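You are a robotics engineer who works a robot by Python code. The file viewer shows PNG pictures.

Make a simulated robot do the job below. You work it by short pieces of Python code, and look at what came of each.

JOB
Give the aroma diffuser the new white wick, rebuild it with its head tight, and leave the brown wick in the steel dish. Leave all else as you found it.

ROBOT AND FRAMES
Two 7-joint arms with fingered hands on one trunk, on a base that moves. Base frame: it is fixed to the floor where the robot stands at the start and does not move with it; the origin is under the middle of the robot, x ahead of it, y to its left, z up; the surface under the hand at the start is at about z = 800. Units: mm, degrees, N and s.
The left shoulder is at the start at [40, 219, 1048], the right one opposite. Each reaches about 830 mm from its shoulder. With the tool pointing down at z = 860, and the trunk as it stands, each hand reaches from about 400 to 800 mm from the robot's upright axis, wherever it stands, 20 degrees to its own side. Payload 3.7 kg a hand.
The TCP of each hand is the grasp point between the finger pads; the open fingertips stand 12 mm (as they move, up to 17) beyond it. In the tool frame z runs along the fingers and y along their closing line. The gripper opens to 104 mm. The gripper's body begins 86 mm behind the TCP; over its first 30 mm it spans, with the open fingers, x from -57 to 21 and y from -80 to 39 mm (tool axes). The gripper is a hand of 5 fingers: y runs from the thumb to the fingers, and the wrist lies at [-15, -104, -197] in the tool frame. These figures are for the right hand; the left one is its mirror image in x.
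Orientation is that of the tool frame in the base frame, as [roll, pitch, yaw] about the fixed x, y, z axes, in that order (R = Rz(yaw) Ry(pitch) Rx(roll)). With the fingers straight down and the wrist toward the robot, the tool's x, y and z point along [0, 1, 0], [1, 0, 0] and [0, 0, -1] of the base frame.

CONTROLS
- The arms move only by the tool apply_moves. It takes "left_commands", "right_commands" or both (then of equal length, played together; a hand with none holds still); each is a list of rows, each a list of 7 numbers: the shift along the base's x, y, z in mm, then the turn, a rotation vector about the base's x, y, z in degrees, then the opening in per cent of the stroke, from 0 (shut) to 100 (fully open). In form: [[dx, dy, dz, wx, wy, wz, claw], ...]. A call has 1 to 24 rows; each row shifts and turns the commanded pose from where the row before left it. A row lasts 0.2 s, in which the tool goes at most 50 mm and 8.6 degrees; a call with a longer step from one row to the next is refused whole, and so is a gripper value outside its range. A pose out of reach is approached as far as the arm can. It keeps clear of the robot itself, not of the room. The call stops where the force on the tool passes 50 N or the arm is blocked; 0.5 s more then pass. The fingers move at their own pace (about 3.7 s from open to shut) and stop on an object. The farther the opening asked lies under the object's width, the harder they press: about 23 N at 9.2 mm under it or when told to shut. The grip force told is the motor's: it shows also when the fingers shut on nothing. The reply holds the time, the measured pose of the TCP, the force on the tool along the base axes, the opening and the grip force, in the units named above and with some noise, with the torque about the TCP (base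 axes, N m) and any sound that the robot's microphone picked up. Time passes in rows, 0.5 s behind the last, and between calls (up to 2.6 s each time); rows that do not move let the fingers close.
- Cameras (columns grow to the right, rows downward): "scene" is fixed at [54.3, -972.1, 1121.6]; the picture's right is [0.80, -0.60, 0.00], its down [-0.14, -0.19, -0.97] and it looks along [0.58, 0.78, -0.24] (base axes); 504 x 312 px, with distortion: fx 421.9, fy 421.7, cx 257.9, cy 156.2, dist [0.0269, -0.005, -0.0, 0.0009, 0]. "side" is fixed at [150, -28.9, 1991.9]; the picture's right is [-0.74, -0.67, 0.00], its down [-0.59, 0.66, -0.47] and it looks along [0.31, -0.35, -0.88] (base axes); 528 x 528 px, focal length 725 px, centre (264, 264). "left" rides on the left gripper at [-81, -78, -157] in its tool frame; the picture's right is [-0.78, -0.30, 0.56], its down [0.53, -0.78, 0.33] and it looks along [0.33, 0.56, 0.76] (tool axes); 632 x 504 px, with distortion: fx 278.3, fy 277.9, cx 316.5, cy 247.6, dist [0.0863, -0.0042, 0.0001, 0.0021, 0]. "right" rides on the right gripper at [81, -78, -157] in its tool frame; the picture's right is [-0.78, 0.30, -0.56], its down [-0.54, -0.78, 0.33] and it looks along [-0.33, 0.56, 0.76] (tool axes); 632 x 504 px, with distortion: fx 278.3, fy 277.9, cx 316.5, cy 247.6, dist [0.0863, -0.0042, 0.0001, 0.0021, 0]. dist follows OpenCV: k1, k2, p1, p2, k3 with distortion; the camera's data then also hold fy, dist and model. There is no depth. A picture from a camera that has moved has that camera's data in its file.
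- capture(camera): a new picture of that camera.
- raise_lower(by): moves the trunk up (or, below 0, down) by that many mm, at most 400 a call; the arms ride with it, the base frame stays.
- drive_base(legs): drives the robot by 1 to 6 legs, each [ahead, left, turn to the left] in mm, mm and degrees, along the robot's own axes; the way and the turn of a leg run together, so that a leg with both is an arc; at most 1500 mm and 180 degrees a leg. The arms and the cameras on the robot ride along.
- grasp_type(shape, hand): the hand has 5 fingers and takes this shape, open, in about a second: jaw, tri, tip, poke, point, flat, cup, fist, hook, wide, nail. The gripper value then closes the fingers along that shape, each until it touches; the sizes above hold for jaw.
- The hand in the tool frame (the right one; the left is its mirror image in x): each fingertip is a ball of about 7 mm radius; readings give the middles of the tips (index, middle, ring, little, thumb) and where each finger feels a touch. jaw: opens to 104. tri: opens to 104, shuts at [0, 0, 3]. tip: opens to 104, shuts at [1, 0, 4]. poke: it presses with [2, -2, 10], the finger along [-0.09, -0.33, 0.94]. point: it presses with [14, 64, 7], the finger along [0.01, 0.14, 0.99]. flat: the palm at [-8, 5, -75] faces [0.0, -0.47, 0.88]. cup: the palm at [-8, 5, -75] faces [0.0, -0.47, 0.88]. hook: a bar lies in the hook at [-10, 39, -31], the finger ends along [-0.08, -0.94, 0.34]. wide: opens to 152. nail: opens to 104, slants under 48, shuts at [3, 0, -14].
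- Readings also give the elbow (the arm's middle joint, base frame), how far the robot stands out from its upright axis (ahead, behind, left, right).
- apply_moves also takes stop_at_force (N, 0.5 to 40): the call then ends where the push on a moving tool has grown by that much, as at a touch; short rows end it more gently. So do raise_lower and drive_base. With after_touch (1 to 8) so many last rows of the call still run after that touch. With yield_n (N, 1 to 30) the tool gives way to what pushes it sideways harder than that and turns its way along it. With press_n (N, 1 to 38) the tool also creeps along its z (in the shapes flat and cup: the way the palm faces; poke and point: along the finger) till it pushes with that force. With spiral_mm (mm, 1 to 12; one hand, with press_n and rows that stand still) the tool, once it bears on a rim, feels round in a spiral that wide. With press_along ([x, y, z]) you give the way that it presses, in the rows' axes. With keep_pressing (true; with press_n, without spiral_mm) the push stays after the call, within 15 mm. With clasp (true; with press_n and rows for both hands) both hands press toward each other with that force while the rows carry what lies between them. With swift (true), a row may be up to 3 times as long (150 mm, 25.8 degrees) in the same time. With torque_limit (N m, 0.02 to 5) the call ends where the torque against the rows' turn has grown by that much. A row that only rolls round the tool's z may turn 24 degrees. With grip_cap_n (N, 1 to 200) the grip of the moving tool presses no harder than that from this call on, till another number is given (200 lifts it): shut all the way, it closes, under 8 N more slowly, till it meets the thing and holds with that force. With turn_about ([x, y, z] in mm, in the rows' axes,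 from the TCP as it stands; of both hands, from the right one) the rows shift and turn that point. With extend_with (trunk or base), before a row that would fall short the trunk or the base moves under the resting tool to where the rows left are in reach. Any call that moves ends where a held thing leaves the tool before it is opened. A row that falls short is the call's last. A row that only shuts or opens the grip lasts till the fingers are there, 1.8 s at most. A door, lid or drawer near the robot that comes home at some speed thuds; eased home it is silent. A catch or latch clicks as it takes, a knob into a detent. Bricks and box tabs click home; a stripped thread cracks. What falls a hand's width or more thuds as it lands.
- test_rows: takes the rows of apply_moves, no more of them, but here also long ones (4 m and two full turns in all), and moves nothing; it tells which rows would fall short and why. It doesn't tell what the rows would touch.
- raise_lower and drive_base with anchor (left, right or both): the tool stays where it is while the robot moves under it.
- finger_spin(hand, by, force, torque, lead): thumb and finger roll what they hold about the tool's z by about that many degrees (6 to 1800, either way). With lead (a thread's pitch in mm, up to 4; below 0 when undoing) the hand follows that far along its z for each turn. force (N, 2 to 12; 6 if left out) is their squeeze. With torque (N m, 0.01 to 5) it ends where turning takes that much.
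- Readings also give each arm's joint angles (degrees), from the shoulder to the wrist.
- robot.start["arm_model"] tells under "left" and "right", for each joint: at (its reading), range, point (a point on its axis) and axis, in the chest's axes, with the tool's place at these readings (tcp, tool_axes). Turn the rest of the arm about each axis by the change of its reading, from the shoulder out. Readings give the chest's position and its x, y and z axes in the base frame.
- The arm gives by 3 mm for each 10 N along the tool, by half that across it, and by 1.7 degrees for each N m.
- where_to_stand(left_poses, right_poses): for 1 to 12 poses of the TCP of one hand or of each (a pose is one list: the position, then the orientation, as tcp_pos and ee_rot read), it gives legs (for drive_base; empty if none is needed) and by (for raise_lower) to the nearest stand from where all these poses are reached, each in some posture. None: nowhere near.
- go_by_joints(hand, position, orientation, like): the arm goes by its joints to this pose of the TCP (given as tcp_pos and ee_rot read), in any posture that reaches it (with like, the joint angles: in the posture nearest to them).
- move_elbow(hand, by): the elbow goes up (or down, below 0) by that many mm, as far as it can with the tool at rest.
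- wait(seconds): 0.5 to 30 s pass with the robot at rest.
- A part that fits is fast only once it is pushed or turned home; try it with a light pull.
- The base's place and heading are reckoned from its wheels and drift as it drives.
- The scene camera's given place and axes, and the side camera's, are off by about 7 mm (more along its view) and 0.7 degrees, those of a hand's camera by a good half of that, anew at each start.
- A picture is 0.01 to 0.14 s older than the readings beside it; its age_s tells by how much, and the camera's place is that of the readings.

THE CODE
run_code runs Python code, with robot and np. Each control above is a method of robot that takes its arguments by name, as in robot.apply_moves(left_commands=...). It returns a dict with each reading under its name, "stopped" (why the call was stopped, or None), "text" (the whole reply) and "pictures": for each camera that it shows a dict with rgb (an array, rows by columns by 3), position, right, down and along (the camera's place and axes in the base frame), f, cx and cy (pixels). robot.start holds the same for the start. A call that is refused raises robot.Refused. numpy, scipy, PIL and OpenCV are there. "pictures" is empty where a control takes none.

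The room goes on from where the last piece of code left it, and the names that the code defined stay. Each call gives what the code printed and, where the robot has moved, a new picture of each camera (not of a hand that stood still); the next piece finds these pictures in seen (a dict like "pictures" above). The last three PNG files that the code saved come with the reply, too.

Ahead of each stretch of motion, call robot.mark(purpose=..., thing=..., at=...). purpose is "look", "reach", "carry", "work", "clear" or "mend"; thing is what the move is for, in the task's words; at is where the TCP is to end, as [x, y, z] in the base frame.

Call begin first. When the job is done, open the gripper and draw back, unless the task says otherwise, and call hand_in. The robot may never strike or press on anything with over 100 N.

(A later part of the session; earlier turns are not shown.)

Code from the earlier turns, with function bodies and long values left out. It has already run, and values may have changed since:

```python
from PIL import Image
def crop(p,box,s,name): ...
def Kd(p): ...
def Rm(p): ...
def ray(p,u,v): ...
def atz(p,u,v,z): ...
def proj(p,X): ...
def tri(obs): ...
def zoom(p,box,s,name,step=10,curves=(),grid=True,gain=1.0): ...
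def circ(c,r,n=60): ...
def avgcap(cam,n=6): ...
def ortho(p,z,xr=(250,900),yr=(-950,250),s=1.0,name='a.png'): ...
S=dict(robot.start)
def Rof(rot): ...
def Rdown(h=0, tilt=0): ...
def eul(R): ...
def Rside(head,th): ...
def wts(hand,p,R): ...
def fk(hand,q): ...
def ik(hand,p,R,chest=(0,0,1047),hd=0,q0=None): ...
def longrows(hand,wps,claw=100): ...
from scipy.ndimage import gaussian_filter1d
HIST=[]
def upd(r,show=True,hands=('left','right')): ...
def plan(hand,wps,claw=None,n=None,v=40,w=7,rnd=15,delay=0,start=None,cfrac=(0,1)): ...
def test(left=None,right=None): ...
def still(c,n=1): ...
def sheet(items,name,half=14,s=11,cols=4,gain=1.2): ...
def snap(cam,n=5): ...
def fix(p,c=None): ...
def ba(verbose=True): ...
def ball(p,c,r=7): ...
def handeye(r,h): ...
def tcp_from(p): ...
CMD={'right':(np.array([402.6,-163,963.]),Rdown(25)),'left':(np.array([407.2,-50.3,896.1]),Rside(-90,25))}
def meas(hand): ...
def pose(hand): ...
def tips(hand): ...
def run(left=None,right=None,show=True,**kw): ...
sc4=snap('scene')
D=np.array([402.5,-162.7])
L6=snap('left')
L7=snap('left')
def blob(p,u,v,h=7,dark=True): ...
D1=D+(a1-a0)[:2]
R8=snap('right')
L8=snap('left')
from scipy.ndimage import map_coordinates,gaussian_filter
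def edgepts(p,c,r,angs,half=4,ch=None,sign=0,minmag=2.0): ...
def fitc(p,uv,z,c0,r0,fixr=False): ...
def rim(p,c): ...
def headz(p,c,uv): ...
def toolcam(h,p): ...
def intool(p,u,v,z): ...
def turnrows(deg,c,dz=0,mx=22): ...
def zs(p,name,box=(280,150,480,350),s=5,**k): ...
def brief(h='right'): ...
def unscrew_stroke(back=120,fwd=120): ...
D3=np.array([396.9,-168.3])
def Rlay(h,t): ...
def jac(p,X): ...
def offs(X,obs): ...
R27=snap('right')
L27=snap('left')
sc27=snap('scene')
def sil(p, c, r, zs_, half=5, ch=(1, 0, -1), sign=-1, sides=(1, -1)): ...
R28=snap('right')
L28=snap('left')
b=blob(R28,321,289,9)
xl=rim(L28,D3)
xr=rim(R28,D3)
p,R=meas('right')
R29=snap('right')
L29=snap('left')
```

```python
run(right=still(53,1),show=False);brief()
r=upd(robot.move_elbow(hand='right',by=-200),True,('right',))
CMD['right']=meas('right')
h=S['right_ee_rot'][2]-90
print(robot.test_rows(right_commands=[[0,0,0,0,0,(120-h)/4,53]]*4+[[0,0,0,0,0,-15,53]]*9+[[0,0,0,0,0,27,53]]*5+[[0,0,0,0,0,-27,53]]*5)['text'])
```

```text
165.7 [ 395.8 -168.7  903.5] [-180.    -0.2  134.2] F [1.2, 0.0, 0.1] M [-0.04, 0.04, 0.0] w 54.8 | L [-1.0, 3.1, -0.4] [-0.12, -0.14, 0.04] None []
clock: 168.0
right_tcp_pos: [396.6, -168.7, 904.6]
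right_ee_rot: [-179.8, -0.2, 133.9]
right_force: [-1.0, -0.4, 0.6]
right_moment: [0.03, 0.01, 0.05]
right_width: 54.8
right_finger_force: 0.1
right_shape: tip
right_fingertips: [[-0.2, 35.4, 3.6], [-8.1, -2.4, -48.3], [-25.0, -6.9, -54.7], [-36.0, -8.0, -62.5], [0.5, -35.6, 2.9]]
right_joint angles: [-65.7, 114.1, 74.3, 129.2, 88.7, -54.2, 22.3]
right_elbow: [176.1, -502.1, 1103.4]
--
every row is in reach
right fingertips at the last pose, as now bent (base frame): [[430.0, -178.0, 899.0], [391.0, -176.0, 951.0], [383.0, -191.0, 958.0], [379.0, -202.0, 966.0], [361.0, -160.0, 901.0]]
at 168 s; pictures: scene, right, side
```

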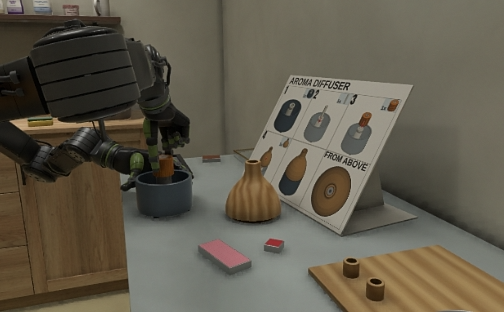

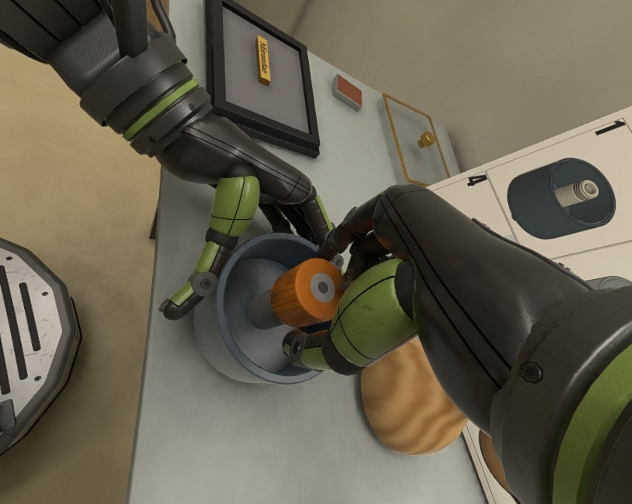

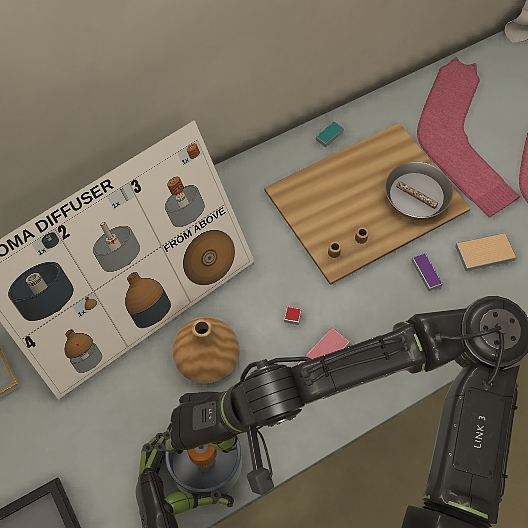

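```python
R30=snap('right');e=intool(R30,*blob(R30,322,289,9),-10);print(e)
def hd(): return (np.degrees(np.arctan2(*pose('right')[1].apply([0,1,0])[1::-1])))
p,R=pose('right');AX=(p+R.apply([e[0],e[1],0]))[:2];print(AX)
AX=(AX+np.array([397.0,-168.7]))/2
HUV=[380.6,252.6]
def headstate():
    global HUV
    L=snap('left');HUV=blob(L,*HUV,8);x,X=headz(L,D3,HUV);return L,X
def screw_stroke(z,to=-15,frm=120,mx=22,tl=0.15,cap=12,press=2,opened=False):
    if not opened: run(right=still(53,1),show=False)
    p,R=pose('right');rows=turnrows(frm-hd(),53);dp=(np.r_[AX,z]-p)/len(rows)
    for x in rows: x[:3]=[float(a) for a in dp]
    run(right=rows+still(25,1),grip_cap_n=cap,show=False);brief()
    r=run(right=turnrows(to-frm,25,mx=mx),press_n=press,torque_limit=tl,show=False);brief()
    print('grip',S['right_finger_force'],S['left_finger_force'],S['right_joint angles'],[l for l in r['text'].split('\n') if 'reach' in l])
    return r
r=screw_stroke(904.3,opened=True);L31,X=headstate()
if not r['stopped'] and X[2]<913.6 and abs(hd()+15)<3:
    r=screw_stroke(X[2]-10);L31,X=headstate()
zs(L31,'a.png',(290,190,460,350),6)
```

```text
[ -0.2   1.2 -10. ]
[ 397.6 -168.1]
171.3 [ 396.4 -168.1  901.9] [-180.     0.1 -150. ] F [2.5, 3.0, 1.6] M [0.01, -0.04, -0.07] w 35.0 | L [-2.8, 1.8, 1.5] [-0.02, -0.03, -0.01] None []
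sync right cmd [ 397.3 -168.4  904.3] meas [ 396.7 -170.3  902. ] None
173.4 [ 396.7 -170.3  902. ] [-180.    -0.1   75.2] F [1.2, -3.5, 1.2] M [-0.04, -0.05, 0.06] w 33.7 | L [-2.4, 4.0, 1.2] [-0.04, -0.02, -0.04] None []
grip 11.3 4.6 [-32.5, 147.7, 38.9, 136.6, 75.1, -59.1, 112.9] []
rim [397.65, -169.01, 51.68] 0.14 61 head [397.66, -169.0, 912.82]
178.3 [ 397.8 -168.   901.8] [ 179.9   -0.2 -150. ] F [1.8, -0.9, -0.6] M [0.0, 0.0, -0.01] w 37.5 | L [3.0, 2.9, 1.4] [-0.03, 0.08, 0.05] None []
sync right cmd [ 397.3 -168.4  902.8] meas [ 396.6 -169.8  901.1] None
180.4 [ 396.6 -169.8  901.1] [-179.7    0.2   74.8] F [-1.1, -6.3, 2.6] M [-0.01, 0.0, 0.03] w 35.4 | L [4.3, 4.9, 0.5] [-0.06, 0.06, -0.04] None []
grip 12.1 4.8 [-33.6, 147.5, 39.7, 136.4, 75.1, -60.1, 113.0] []
rim [397.39, -169.49, 51.43] 0.16 63 head [397.3, -169.55, 911.71]
at 180 s; pictures: scene, right, left, side, a.png
```

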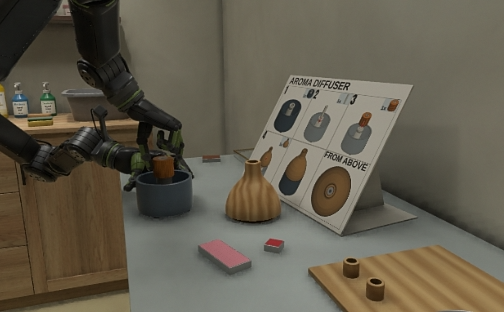

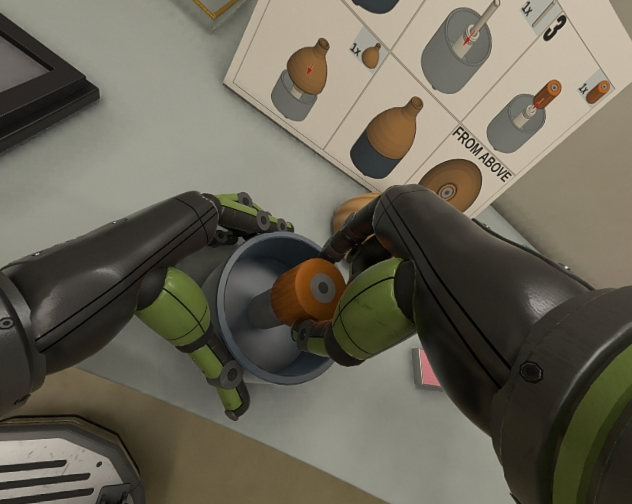

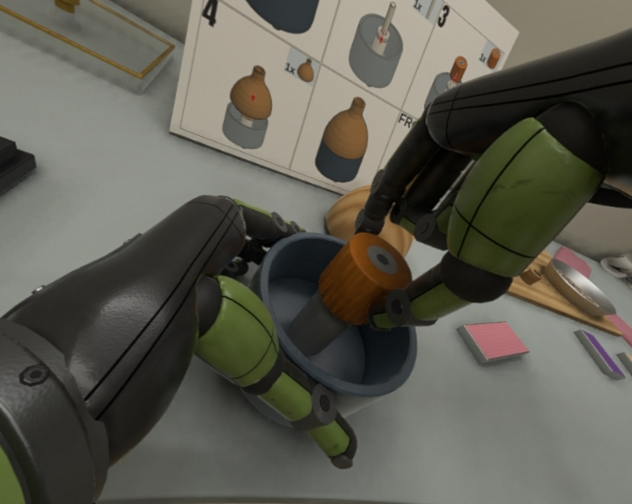

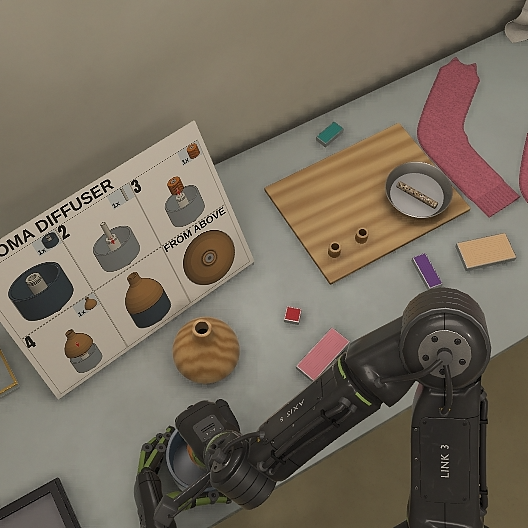

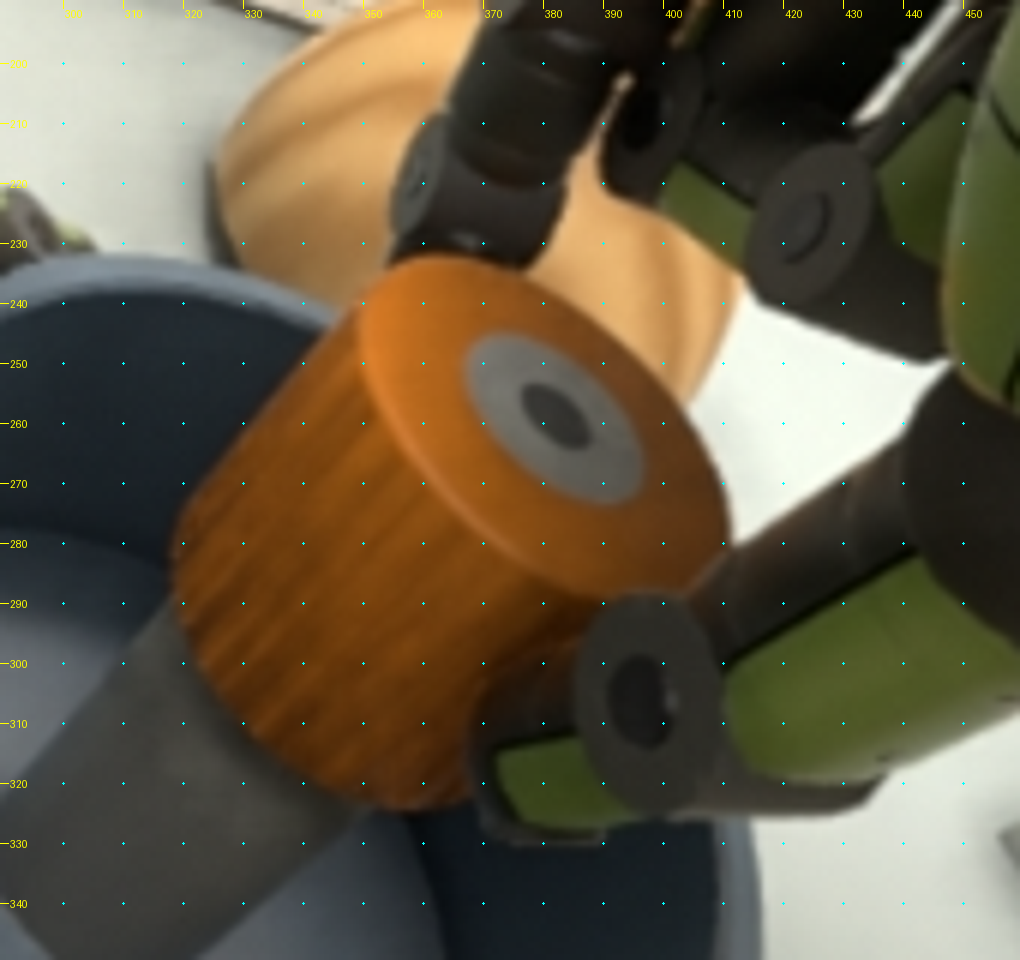

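```python
for i in range(2):
    r=screw_stroke(X[2]-9.5,to=-3);L32,X=headstate()
    if r['stopped'] or abs(hd()+3)>3: break
zs(L32,'a.png',(290,190,460,350),6);sc32=snap('scene');zoom(sc32,(125,140,205,225),9,'b.png',gain=1.5)
print(HIST[-1]['text'])
```

```text
185.9 [ 398.7 -165.9  900.7] [ 179.9    0.2 -149.9] F [2.3, -2.2, 0.9] M [-0.03, -0.01, -0.04] w 36.0 | L [2.4, 4.9, 1.5] [-0.07, 0.05, -0.03] None []
sync right cmd [ 397.3 -168.4  902.2] meas [ 398.1 -169.2  899.9] None
187.7 [ 398.1 -169.2  899.9] [-179.7    0.4   86.9] F [0.4, -11.3, 1.2] M [0.0, -0.06, 0.07] w 35.1 | L [2.6, 8.0, 1.5] [-0.06, 0.07, -0.04] None []
grip 12.0 5.1 [-29.0, 147.5, 32.4, 137.1, 70.9, -47.9, 103.7] []
rim [397.42, -169.25, 51.45] 0.16 63 head [397.46, -169.23, 910.74]
193.1 [ 398.6 -165.6  901.7] [ 179.8    0.3 -150.1] F [3.3, -2.4, 0.6] M [0.01, 0.01, 0.01] w 36.2 | L [2.9, 5.4, 0.7] [-0.04, 0.02, -0.04] None []
sync right cmd [ 397.3 -168.4  901.2] meas [ 398.2 -168.9  901.2] None
194.7 [ 398.2 -168.9  901.2] [-179.7    0.3  128. ] F [3.2, -8.8, 0.3] M [-0.03, -0.04, 0.07] w 35.5 | L [1.3, 6.8, 1.8] [-0.04, 0.05, -0.15] None []
grip 11.7 5.3 [-22.9, 143.5, 17.2, 131.2, 97.5, -15.0, 33.1] ['right hand out of reach, approached as far as the arm can: row 5 (row 5: joint 2 at its end (1 is at the shoulder); short by 0.0 mm and 10.0 degrees)']
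rim [395.88, -169.74, 51.63] 0.1 57 head [395.91, -169.72, 910.05]
clock: 194.7
left_tcp_pos: [405.7, -155.5, 853.2]
left_ee_rot: [178.6, 65.0, 89.6]
left_force: [1.3, 6.8, 1.8]
left_moment: [-0.04, 0.05, -0.15]
left_width: 121.1
left_finger_force: 5.3
left_shape: wide
left_fingertips: [[-7.6, 55.7, 3.4], [10.6, 53.3, 3.8], [26.7, 51.1, -0.2], [42.0, 49.8, -15.2], [1.5, -79.4, -11.2]]
left_touch: [[-7.7, 43.5, -14.4], -, -, -, [1.3, -55.4, -26.4]]
left_joint angles: [42.0, 18.5, -68.3, 119.0, 7.8, -52.6, 114.9]
left_elbow: [250.8, 302.2, 825.9]
right_tcp_pos: [398.2, -168.9, 901.2]
right_ee_rot: [-179.7, 0.3, 128.0]
right_force: [3.2, -8.8, 0.3]
right_moment: [-0.03, -0.04, 0.07]
right_width: 35.5
right_finger_force: 11.7
right_shape: tip
right_fingertips: [[1.0, 21.1, 3.1], [-9.3, -2.9, -59.1], [-24.8, -3.8, -66.0], [-37.0, -6.5, -70.5], [-4.2, -29.0, 3.3]]
right_touch: [[0.8, 16.4, 2.8], -, -, -, [-2.1, -24.0, 2.8]]
right_joint angles: [-22.9, 143.5, 17.2, 131.2, 97.5, -15.0, 33.1]
right_elbow: [159.6, -405.2, 1281.0]
right hand out of reach, approached as far as the arm can: row 5 (row 5: joint 2 at its end (1 is at the shoulder); short by 0.0 mm and 10.0 degrees)
right joints allow a turn about the tool's z of: [0.0, 0.0]
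trunk travel left (down, up): [-287.0, 185.0]
robot x, y, heading: [-0.0, 2.4, 0.3]
stands out: [480.0, 404.0, 367.0, 480.0]
chest position: [2.7, -2.0, 1050.1]
chest axes: [[1.0, -0.0003, -0.0016], [0.0003, 1.0, 0.0019], [0.0016, -0.0019, 1.0]]
at 195 s; pictures: scene, right, side, a.png, b.png
```

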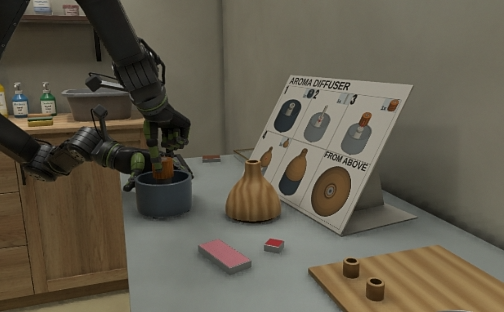

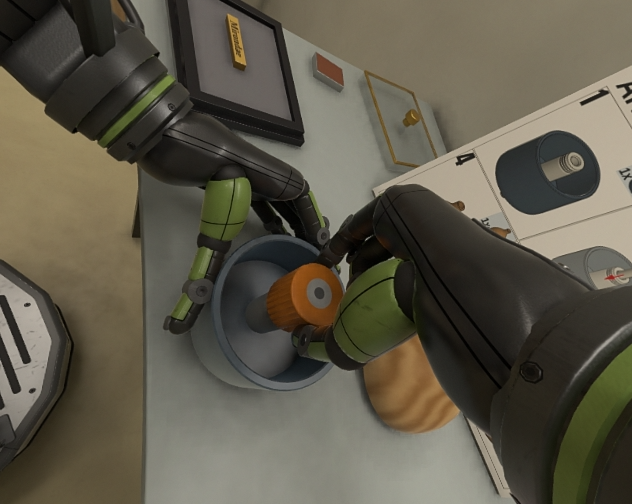

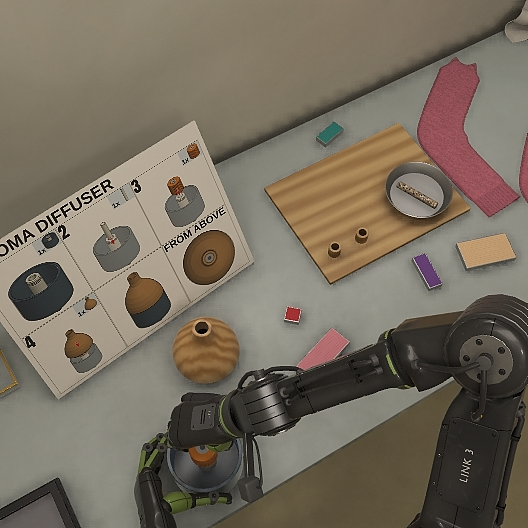

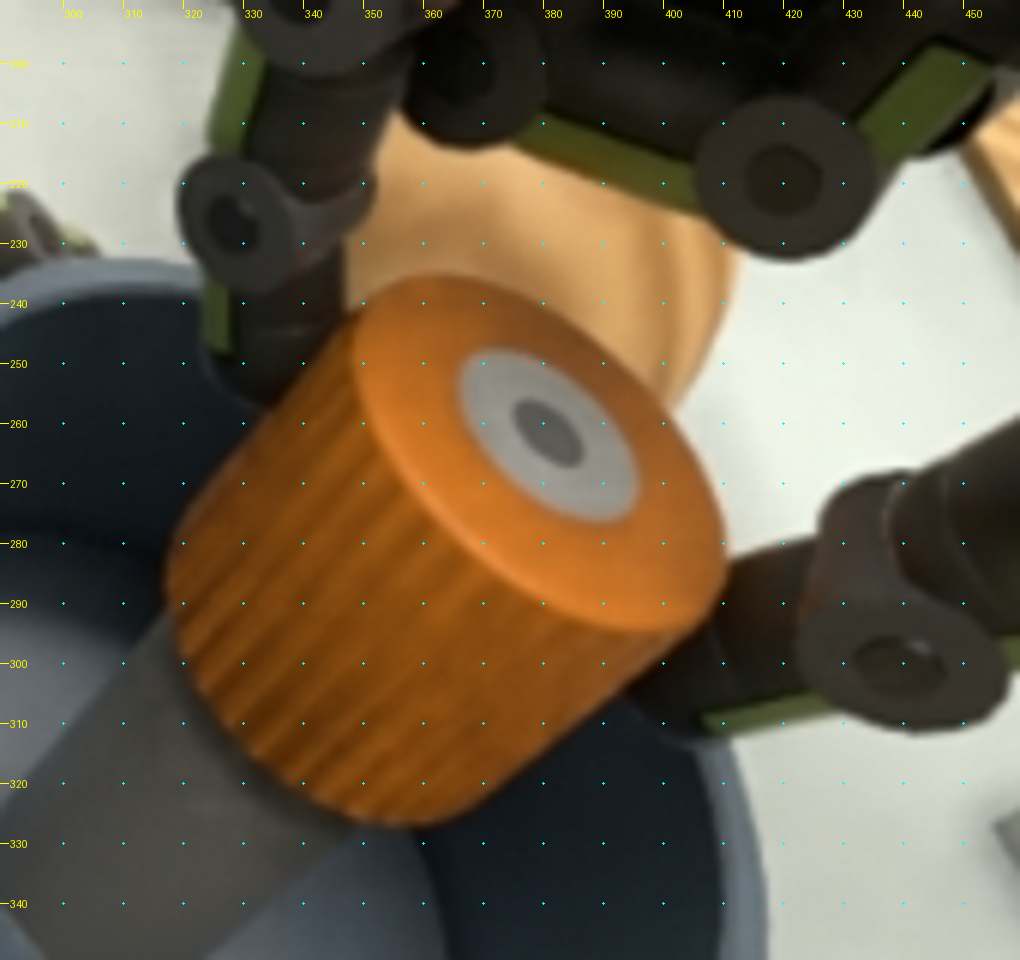

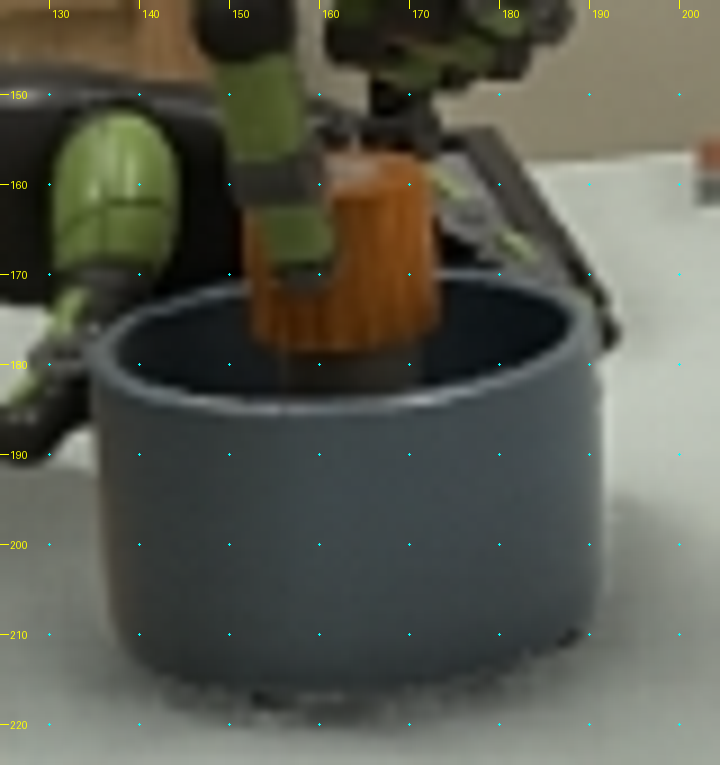

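```python
run(right=still(58,1),show=False);brief()
r=upd(robot.move_elbow(hand='right',by=-180),True,('right',))
R33=snap('right');L33,X=headstate()
p,R=meas('right');b=blob(R33,320,294,10);e=intool(R33,*b,p[2]-X[2]);print(b,e,R.apply(e),p+R.apply(e));headz(R33,D3,b);brief()
zoom(fix(R33),(240,210,380,380),6,'b.png',gain=1.1)
```

```text
196.7 [ 399.1 -168.   900.8] [-179.6    0.2  128. ] F [-0.4, -0.5, 0.0] M [0.0, -0.06, -0.02] w 62.7 | L [2.6, 3.9, 1.4] [-0.02, 0.02, -0.14] None []
clock: 198.4
right_tcp_pos: [400.1, -167.0, 901.6]
right_ee_rot: [-179.7, 0.3, 127.9]
right_force: [-0.3, 0.7, -1.2]
right_moment: [-0.04, 0.01, -0.02]
right_width: 63.4
right_finger_force: 0.0
right_shape: tip
right_fingertips: [[-0.2, 36.5, 4.0], [-9.2, -3.8, -46.8], [-25.3, -6.8, -55.3], [-35.8, -7.4, -61.5], [-0.3, -38.0, 2.9]]
right_joint angles: [-63.9, 115.4, 71.6, 131.2, 82.5, -54.8, 33.0]
right_elbow: [177.1, -499.2, 1111.2]
--
rim [395.94, -171.8, 51.72] 0.12 51 head [395.87, -171.84, 910.07]
(np.float64(319.4), np.float64(293.77894736842103)) [-0.2 -3.5 -8.5] [-2.6 -2.3  8.5] [ 397.5 -169.3  910.1]
rim [395.12, -168.71, 51.96] 0.09 52 head [395.18, -168.24, 910.2]
198.4 [ 400.1 -167.   901.6] [-179.7    0.3  127.9] F [-0.3, 0.7, -1.2] M [-0.04, 0.01, -0.02] w 63.4 | L [4.4, 4.2, 0.8] [-0.01, -0.06, -0.1] None []
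at 198 s; pictures: scene, right, side, b.png
```

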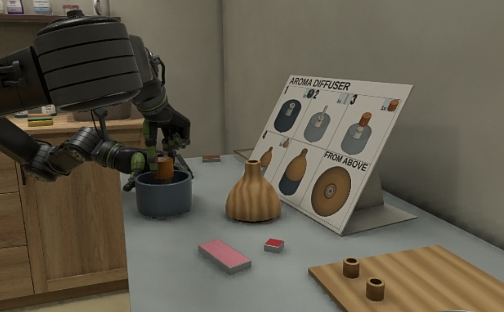

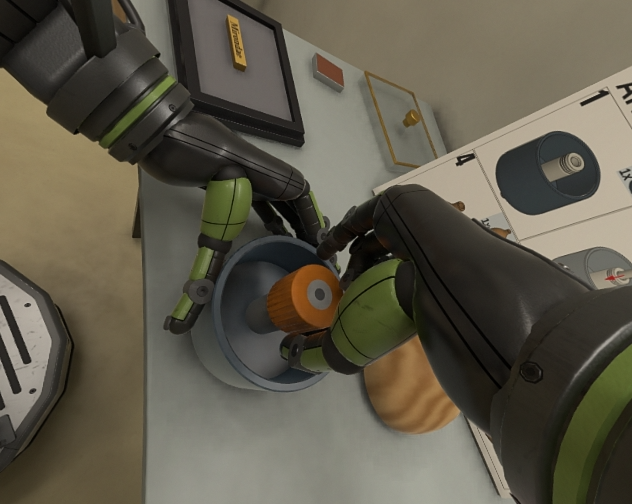

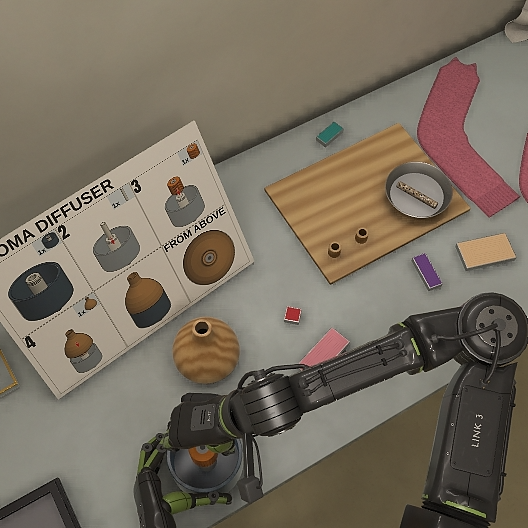

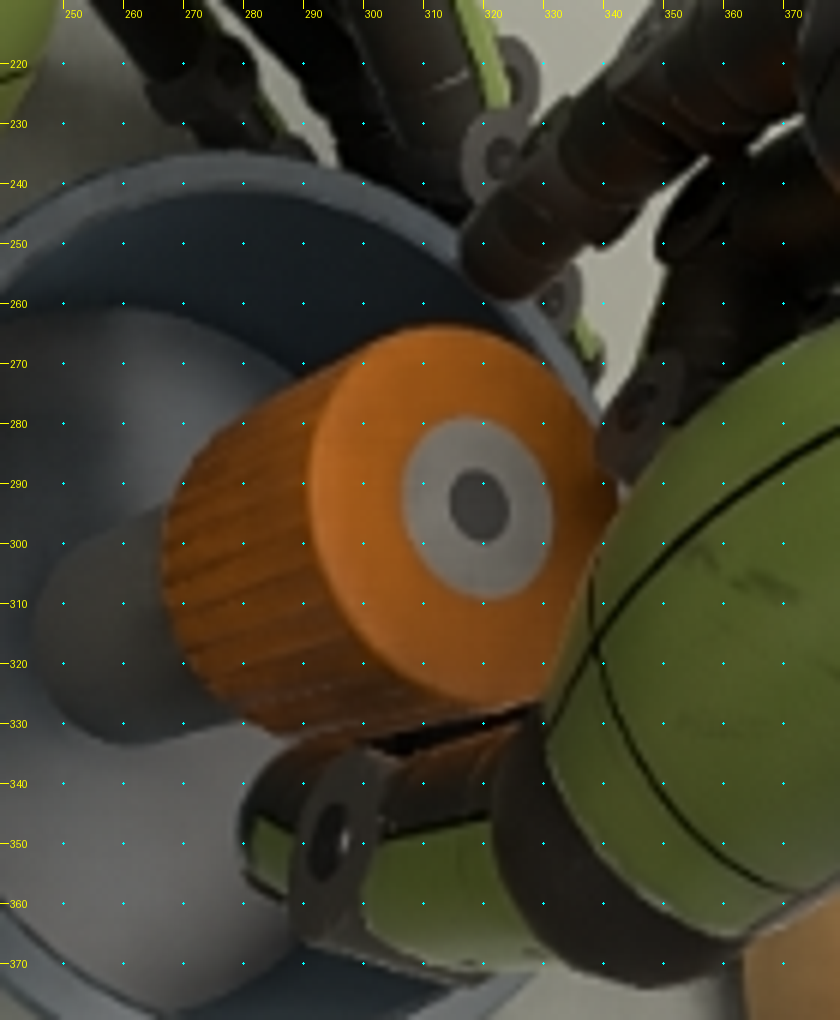

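```python
CMD['right']=meas('right');p,R=pose('right');AX=(p+R.apply(e))[:2]
def wind(frm,z,cap=12):
    p,R=pose('right');rows=turnrows(frm-hd(),53);dp=(np.r_[AX,z]-p)/len(rows)
    for x in rows: x[:3]=[float(a) for a in dp]
    run(right=rows+still(25,1),grip_cap_n=cap,show=False);brief()
wind(120,900)
r=run(right=turnrows(-118,25,dz=-1.0,mx=11),torque_limit=0.2);brief()
L34,X=headstate();R34=snap('right');b=blob(R34,321,289,10);print(intool(R34,*b,-10))
zs(L34,'a.png',(290,190,460,350),6)
```

```text
201.3 [ 395.5 -167.4  898.8] [ 180.     0.2 -149.8] F [1.2, -1.5, -0.6] M [0.01, -0.02, 0.0] w 35.0 | L [4.2, 3.8, 0.7] [-0.04, -0.06, -0.12] None []
clock: 204.3
right_tcp_pos: [395.7, -169.4, 899.8]
right_ee_rot: [-179.9, -0.1, 92.1]
right_force: [2.6, -7.7, -0.7]
right_moment: [-0.03, -0.09, 0.07]
right_width: 33.5
right_finger_force: 11.6
right_shape: tip
right_fingertips: [[-0.3, 23.7, 4.2], [-8.7, -3.1, -58.0], [-25.3, -4.3, -66.0], [-37.5, -5.2, -70.6], [-1.1, -28.6, 3.4]]
right_touch: [[-1.5, 18.9, 4.5], -, -, -, [-1.3, -23.1, 2.8]]
right_joint angles: [-33.6, 138.9, 37.8, 138.2, 68.5, -52.3, 96.0]
right_elbow: [190.8, -420.2, 1247.3]
right joints allow a turn about the tool's z of: [50.0, -40.0]
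--
204.3 [ 395.7 -169.4  899.8] [-179.9   -0.1   92.1] F [2.6, -7.7, -0.7] M [-0.03, -0.09, 0.07] w 33.5 | L [2.4, 4.1, 1.7] [-0.05, -0.02, -0.16] None []
rim [395.52, -169.12, 50.22] 0.12 31 head [393.4, -170.41, 910.1]
[ -1.5  -1.3 -10. ]
at 204 s; pictures: scene, right, side, a.png
```

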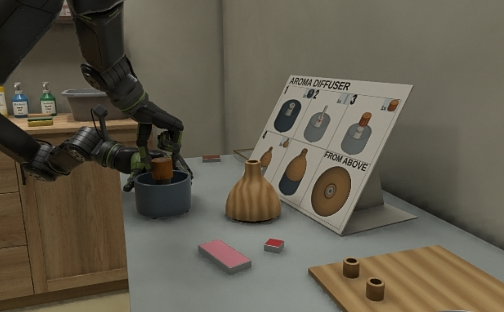

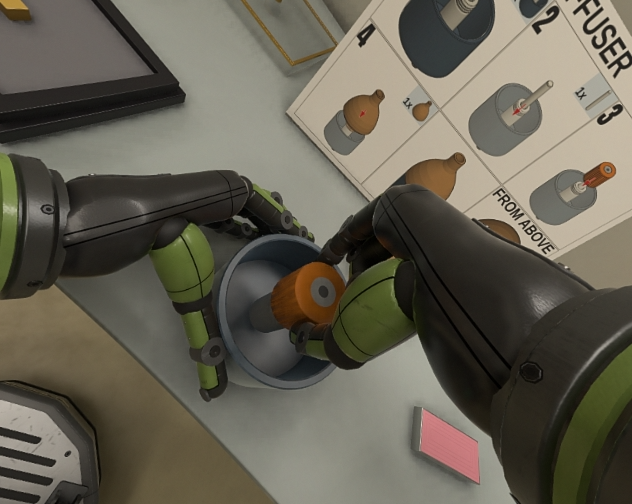

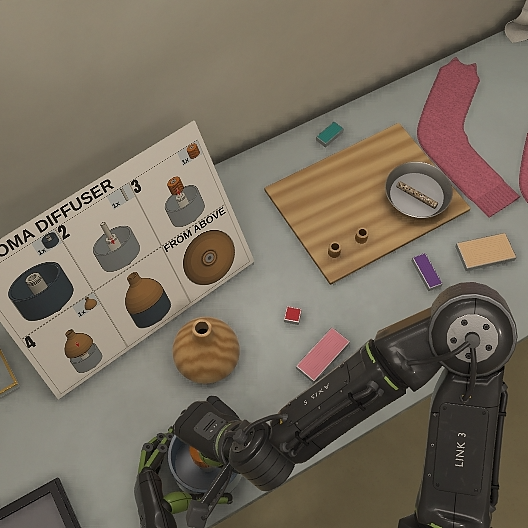

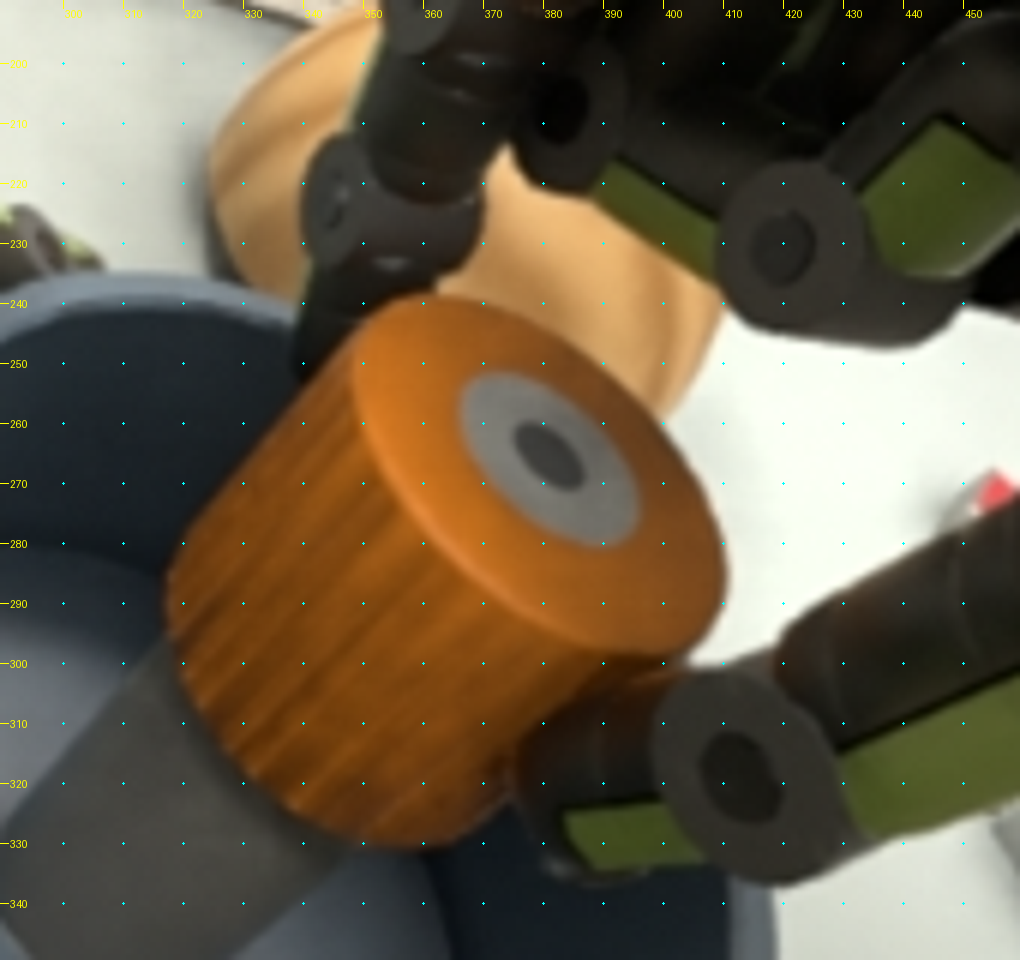

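```python
D3=np.array([393.5,-170.8])
x,X=headz(L34,D3,HUV);headz(R34,D3,b)
sc34=snap('scene');zoom(sc34,(125,140,205,225),9,'b.png',gain=1.5)
zoom(fix(R34),(200,210,380,400),5,'a.png',gain=1.2)
```

```text
rim [394.14, -171.59, 51.68] 0.1 59 head [394.12, -171.6, 909.23]
rim [394.83, -171.74, 52.11] 0.07 36 head [394.94, -171.62, 908.85]
at 204 s; pictures: b.png, a.png
```

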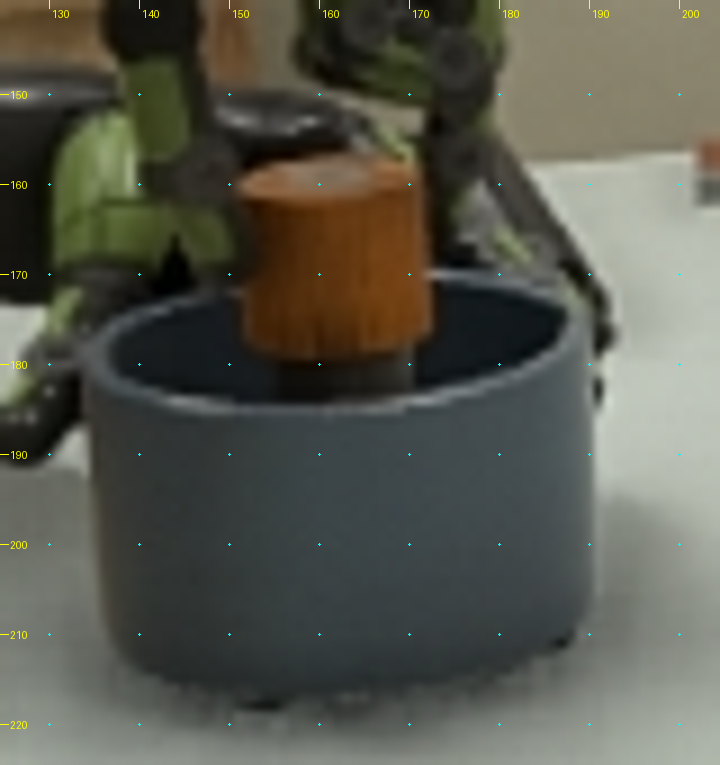

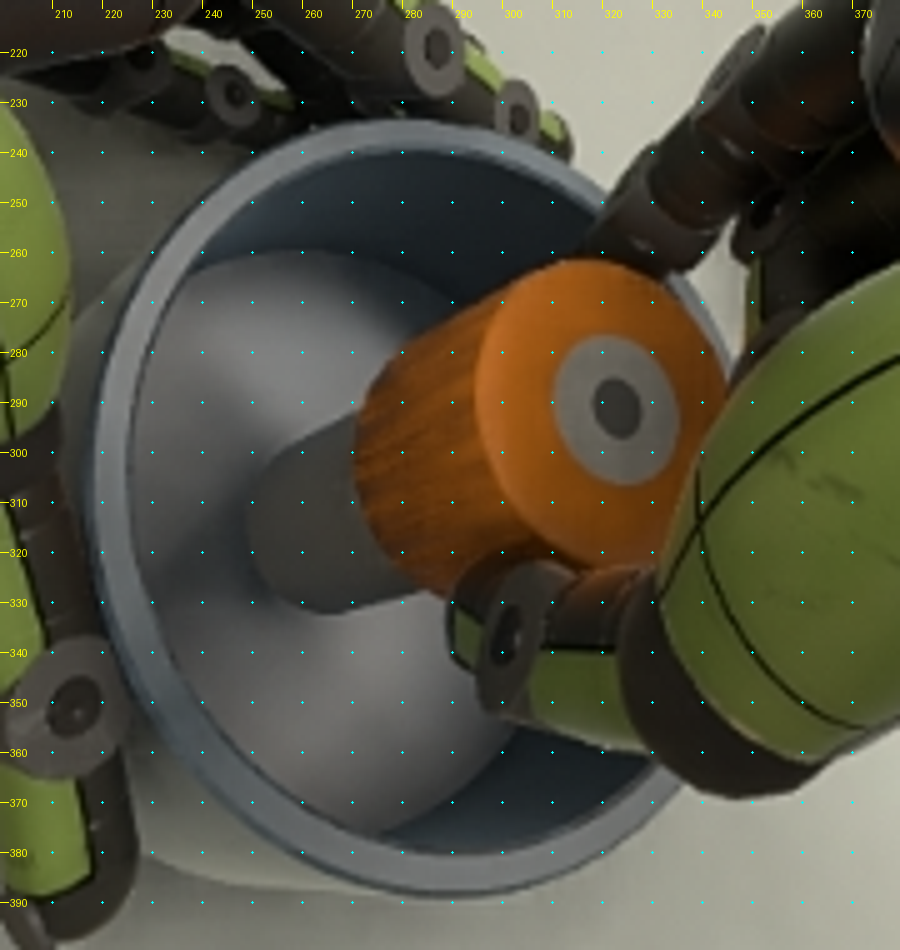

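```python
run(right=still(55,1),show=False);brief()
R35=snap('right');b=blob(R35,323,292,10);e=intool(R35,*b,S['right_tcp_pos'][2]-909);print(e)
p,R=pose('right');AX=(p+R.apply(e))[:2];print(AX)
wind(100,899,cap=14)
R36=snap('right');print(intool(R36,*blob(R36,321,289,10),-10),S['right_finger_force'],S['right_touch']);L36=snap('left');sc36=snap('scene')
r=run(right=[[0,0,-0.02,0,0,-4,25]]*22,torque_limit=0.25);brief()
L37,X=headstate();R37=snap('right');sc37=snap('scene')
zs(L37,'a.png',(290,190,460,350),6);zoom(sc37,(125,140,205,225),9,'b.png',gain=1.5)
```

```text
206.0 [ 396.3 -168.5  899.2] [-179.9   -0.2   92.1] F [0.6, 0.2, 0.2] M [0.0, 0.01, -0.01] w 59.5 | L [3.0, 2.7, 0.5] [-0.01, 0.0, -0.13] None []
[-3.  -1.2 -9.8]
[ 396.4 -172.2]
209.2 [ 394.6 -170.3  898.8] [-179.7    0.2 -170. ] F [1.5, -1.2, 0.5] M [-0.08, 0.01, 0.0] w 36.8 | L [1.8, 4.1, 1.0] [-0.04, -0.01, -0.12] None []
[ -2.7   0.5 -10. ] 13.9 [[1.6, 20.7, 3.3], None, None, None, [1.3, -21.3, 3.2]]
clock: 213.9
right_tcp_pos: [392.8, -170.1, 898.2]
right_ee_rot: [-180.0, 0.0, 126.8]
right_force: [0.8, -1.3, 1.1]
right_moment: [-0.01, 0.02, 0.21]
right_width: 35.1
right_finger_force: 14.0
right_shape: tip
right_fingertips: [[0.5, 23.5, 4.1], [-9.6, -3.0, -58.9], [-25.0, -4.0, -66.0], [-37.4, -4.9, -70.6], [-1.3, -26.7, 3.0]]
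right_touch: [[0.3, 20.2, 4.4], -, -, -, [-2.4, -20.8, 3.1]]
right_joint angles: [-27.2, 133.9, 24.8, 132.6, 87.9, -25.3, 39.6]
right_elbow: [159.3, -442.0, 1242.9]
right joints allow a turn about the tool's z of: [0.0, 0.0]
stopped in row 17 (right hand): the torque grew by the amount asked; the commanded pose is now the measured one
--
sync right cmd [ 396.4 -172.2  898.6] meas [ 392.8 -170.1  898.2] stopped in row 17 (right hand): the torque grew by the amount asked; the commanded pose is now the measured one
213.9 [ 392.8 -170.1  898.2] [-180.     0.   126.8] F [0.8, -1.3, 1.1] M [-0.01, 0.02, 0.21] w 35.1 | L [0.9, 1.4, 0.9] [0.02, -0.01, -0.06] stopped in row 17 (right hand): the torque grew by the amount asked; the commanded pose is now the measured one []
rim [393.02, -169.52, 50.99] 0.13 57 head [393.16, -169.43, 908.38]
at 214 s; pictures: scene, right, side, a.png, b.png
```

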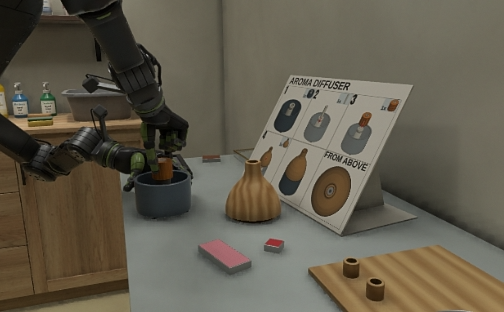

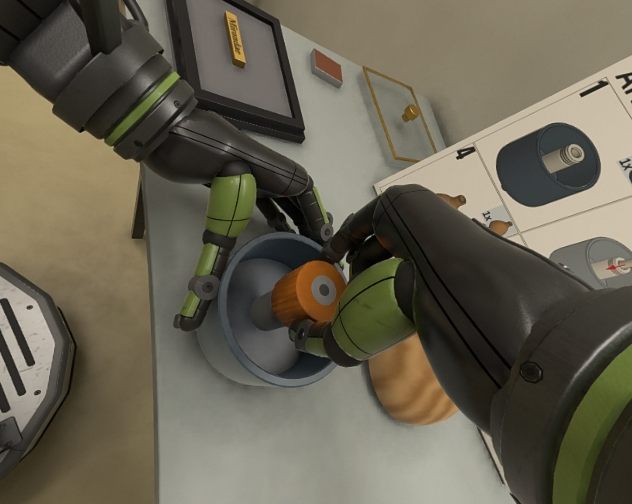

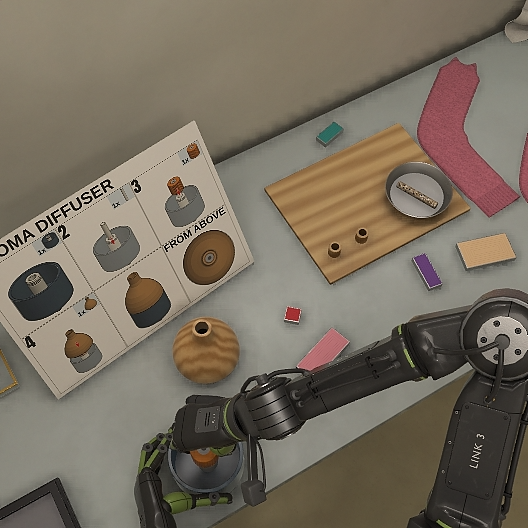

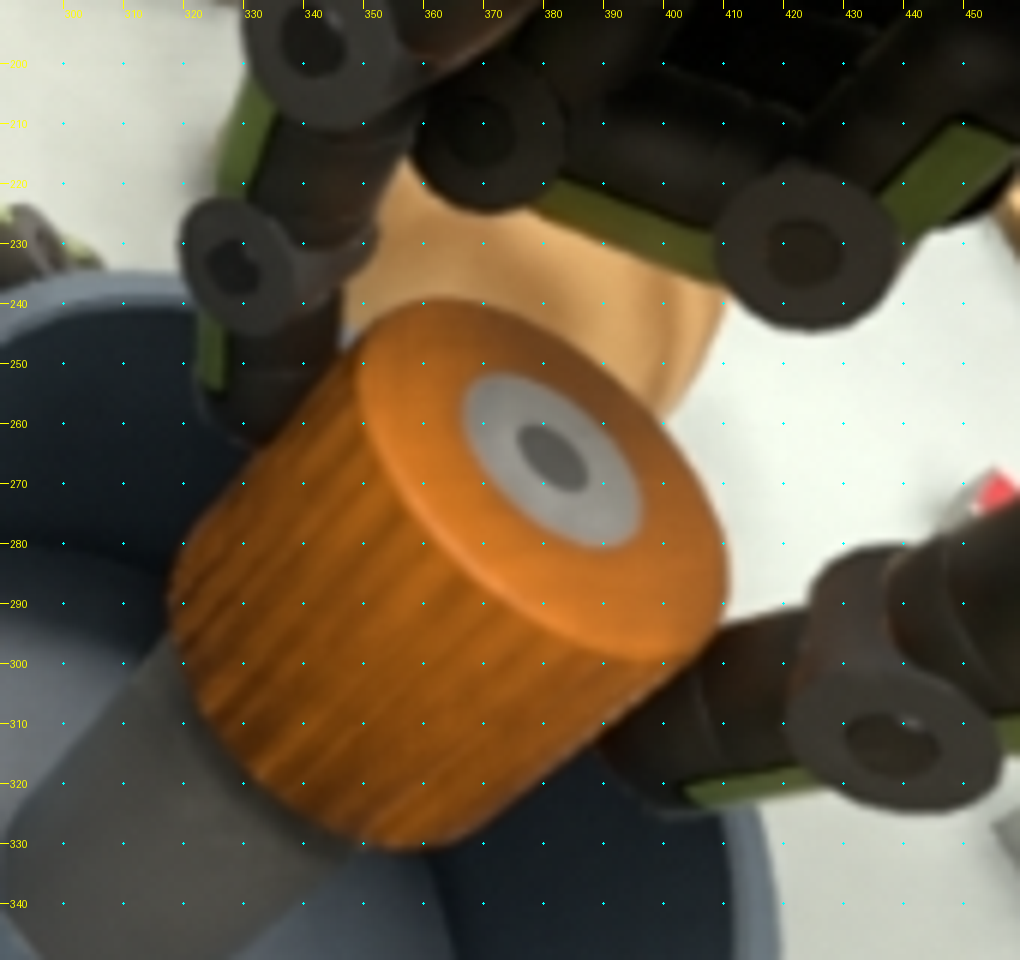

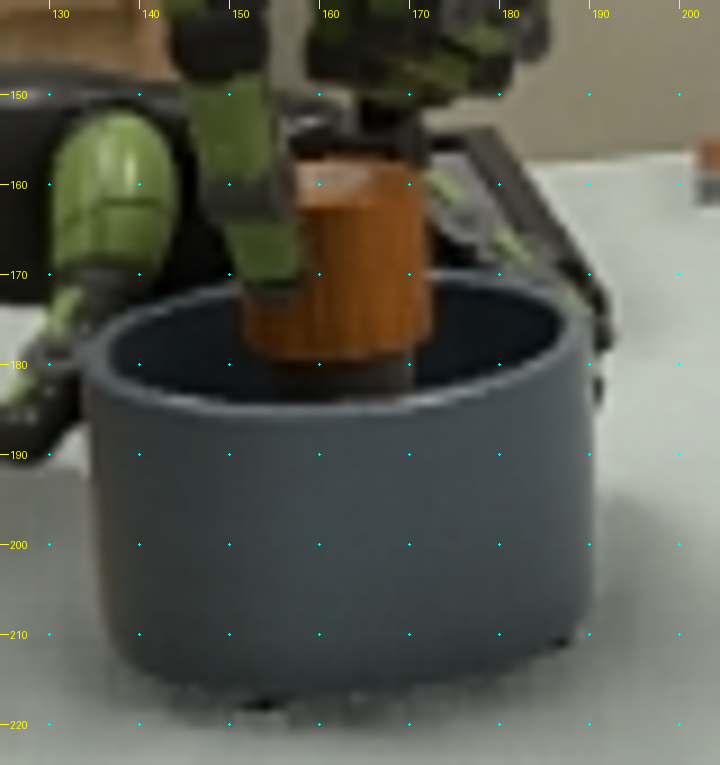

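```python
def unwrap(p,c,uv):
    x,e,n=rim(p,c);b=blob(p,*uv,8);q=fix(p);top=atz(q,*b,908.6)
    A,Z=np.meshgrid(np.radians(np.arange(30,230,.5)),np.arange(906,873,-.25))
    X=np.c_[top[0]+21.25*np.cos(A).ravel(),top[1]+21.25*np.sin(A).ravel(),Z.ravel()];uv=proj(q,X)
    g=map_coordinates(np.asarray(p['rgb'])[:,:,0].astype(float),[uv[:,1],uv[:,0]],order=3).reshape(A.shape)
    g=np.log(g+5);return g-gaussian_filter1d(g,14,axis=1)
U0=unwrap(L7,D1,(370,255));U1=unwrap(L37,D3,HUV);U2=unwrap(L34,D3,HUV)
im=np.vstack([U0,U1,U2]);Image.fromarray(np.clip(128+im*900,0,255).astype(np.uint8)).resize((1200,im.shape[0]*2)).save('a.png')
for U in(U1,U2):
    sc_=[(np.corrcoef(U0[20:-8,110:250].ravel(),np.roll(U,-s,1)[20:-8,110:250].ravel())[0,1],s*.5) for s in range(-100,141)];print(sorted(sc_)[::-1][:6])
for pp,c,f in[(sc4,D,[(156,215.6),(188.5,209)]),(sc37,D3,[(153.5,217.8),(186.5,211)])]:
    print([round(float(np.degrees(np.arctan2(*(atz(fix(pp),*uv,801)[:2]-c)[::-1]))),1) for uv in f])
```

```text
[(np.float64(0.566890932402345), -4.0), (np.float64(0.5519185979401812), -3.5), (np.float64(0.5366975973228834), -4.5), (np.float64(0.5063990490026141), 6.5), (np.float64(0.5060029603000437), 7.0), (np.float64(0.5003462832273086), -15.0)]
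[(np.float64(0.5511755445533448), -4.0), (np.float64(0.5327438442008954), -3.5), (np.float64(0.5272829804378887), -4.5), (np.float64(0.4734442277784186), -3.0), (np.float64(0.4639680638954398), -5.0), (np.float64(0.4541576949240562), -15.0)]
[-137.3, -55.4]
[-137.1, -55.0]
at 214 s; pictures: a.png
```

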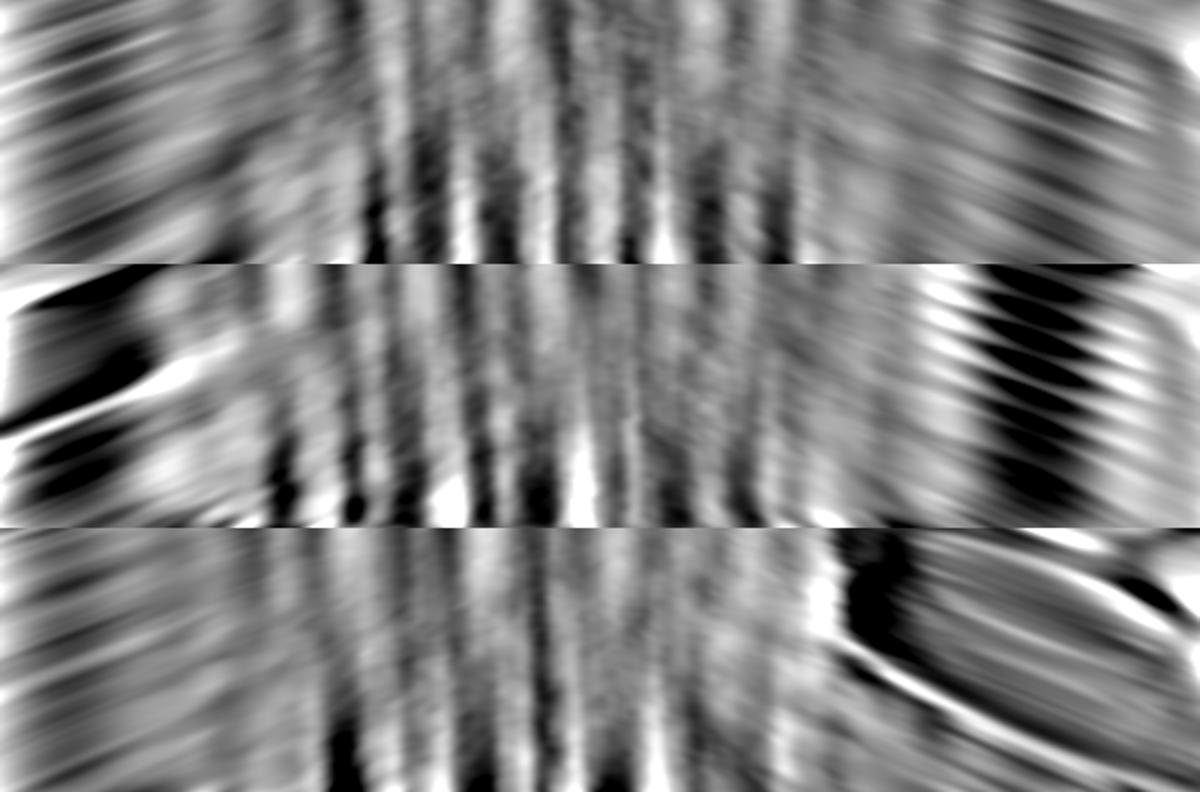

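```python
def unwrap2(p,uv,z=908.6,a0=60,a1=230):
    b=blob(p,*uv,8);q=fix(p);top=atz(q,*b,z)
    A,Z=np.meshgrid(np.radians(np.arange(a0,a1,.5)),z-np.arange(3,36,.33))
    X=np.c_[top[0]+21.25*np.cos(A).ravel(),top[1]+21.25*np.sin(A).ravel(),Z.ravel()];uv=proj(q,X)
    g=map_coordinates(np.asarray(p['rgb']).astype(float)@[.5,.4,.1],[uv[:,1],uv[:,0]],order=3).reshape(A.shape)
    g=np.log(g+5);return g-gaussian_filter1d(g,14,axis=1)
L38=snap('left',20);R38=snap('right',20)
Us=[unwrap2(L6,(358,246)),unwrap2(L8,(370,256)),unwrap2(L38,HUV),unwrap2(R8,(321,289)),unwrap2(R38,(324,290))]
im=np.vstack([np.vstack([U,np.ones((2,U.shape[1]))]) for U in Us]);Image.fromarray(np.clip(128+im*900,0,255).astype(np.uint8)).resize((1190,im.shape[0]*2),Image.BICUBIC).save('a.png')
for p,c,uv in[(L38,D3,HUV),(R38,D3,(324,290)),(R8,D1,(321,289))]:
    x,X=headz(p,c,uv);print((X[2]-870.5)/x[2])
```

```text
rim [393.02, -169.53, 50.99] 0.13 57 head [393.16, -169.44, 908.38]
0.7427591615916784
rim [393.09, -169.63, 52.16] 0.13 31 head [393.18, -168.91, 908.35]
0.7256919629900477
rim [398.86, -164.94, 51.97] 0.1 44 head [399.01, -164.49, 908.54]
0.731992614779565
at 214 s; pictures: a.png
```

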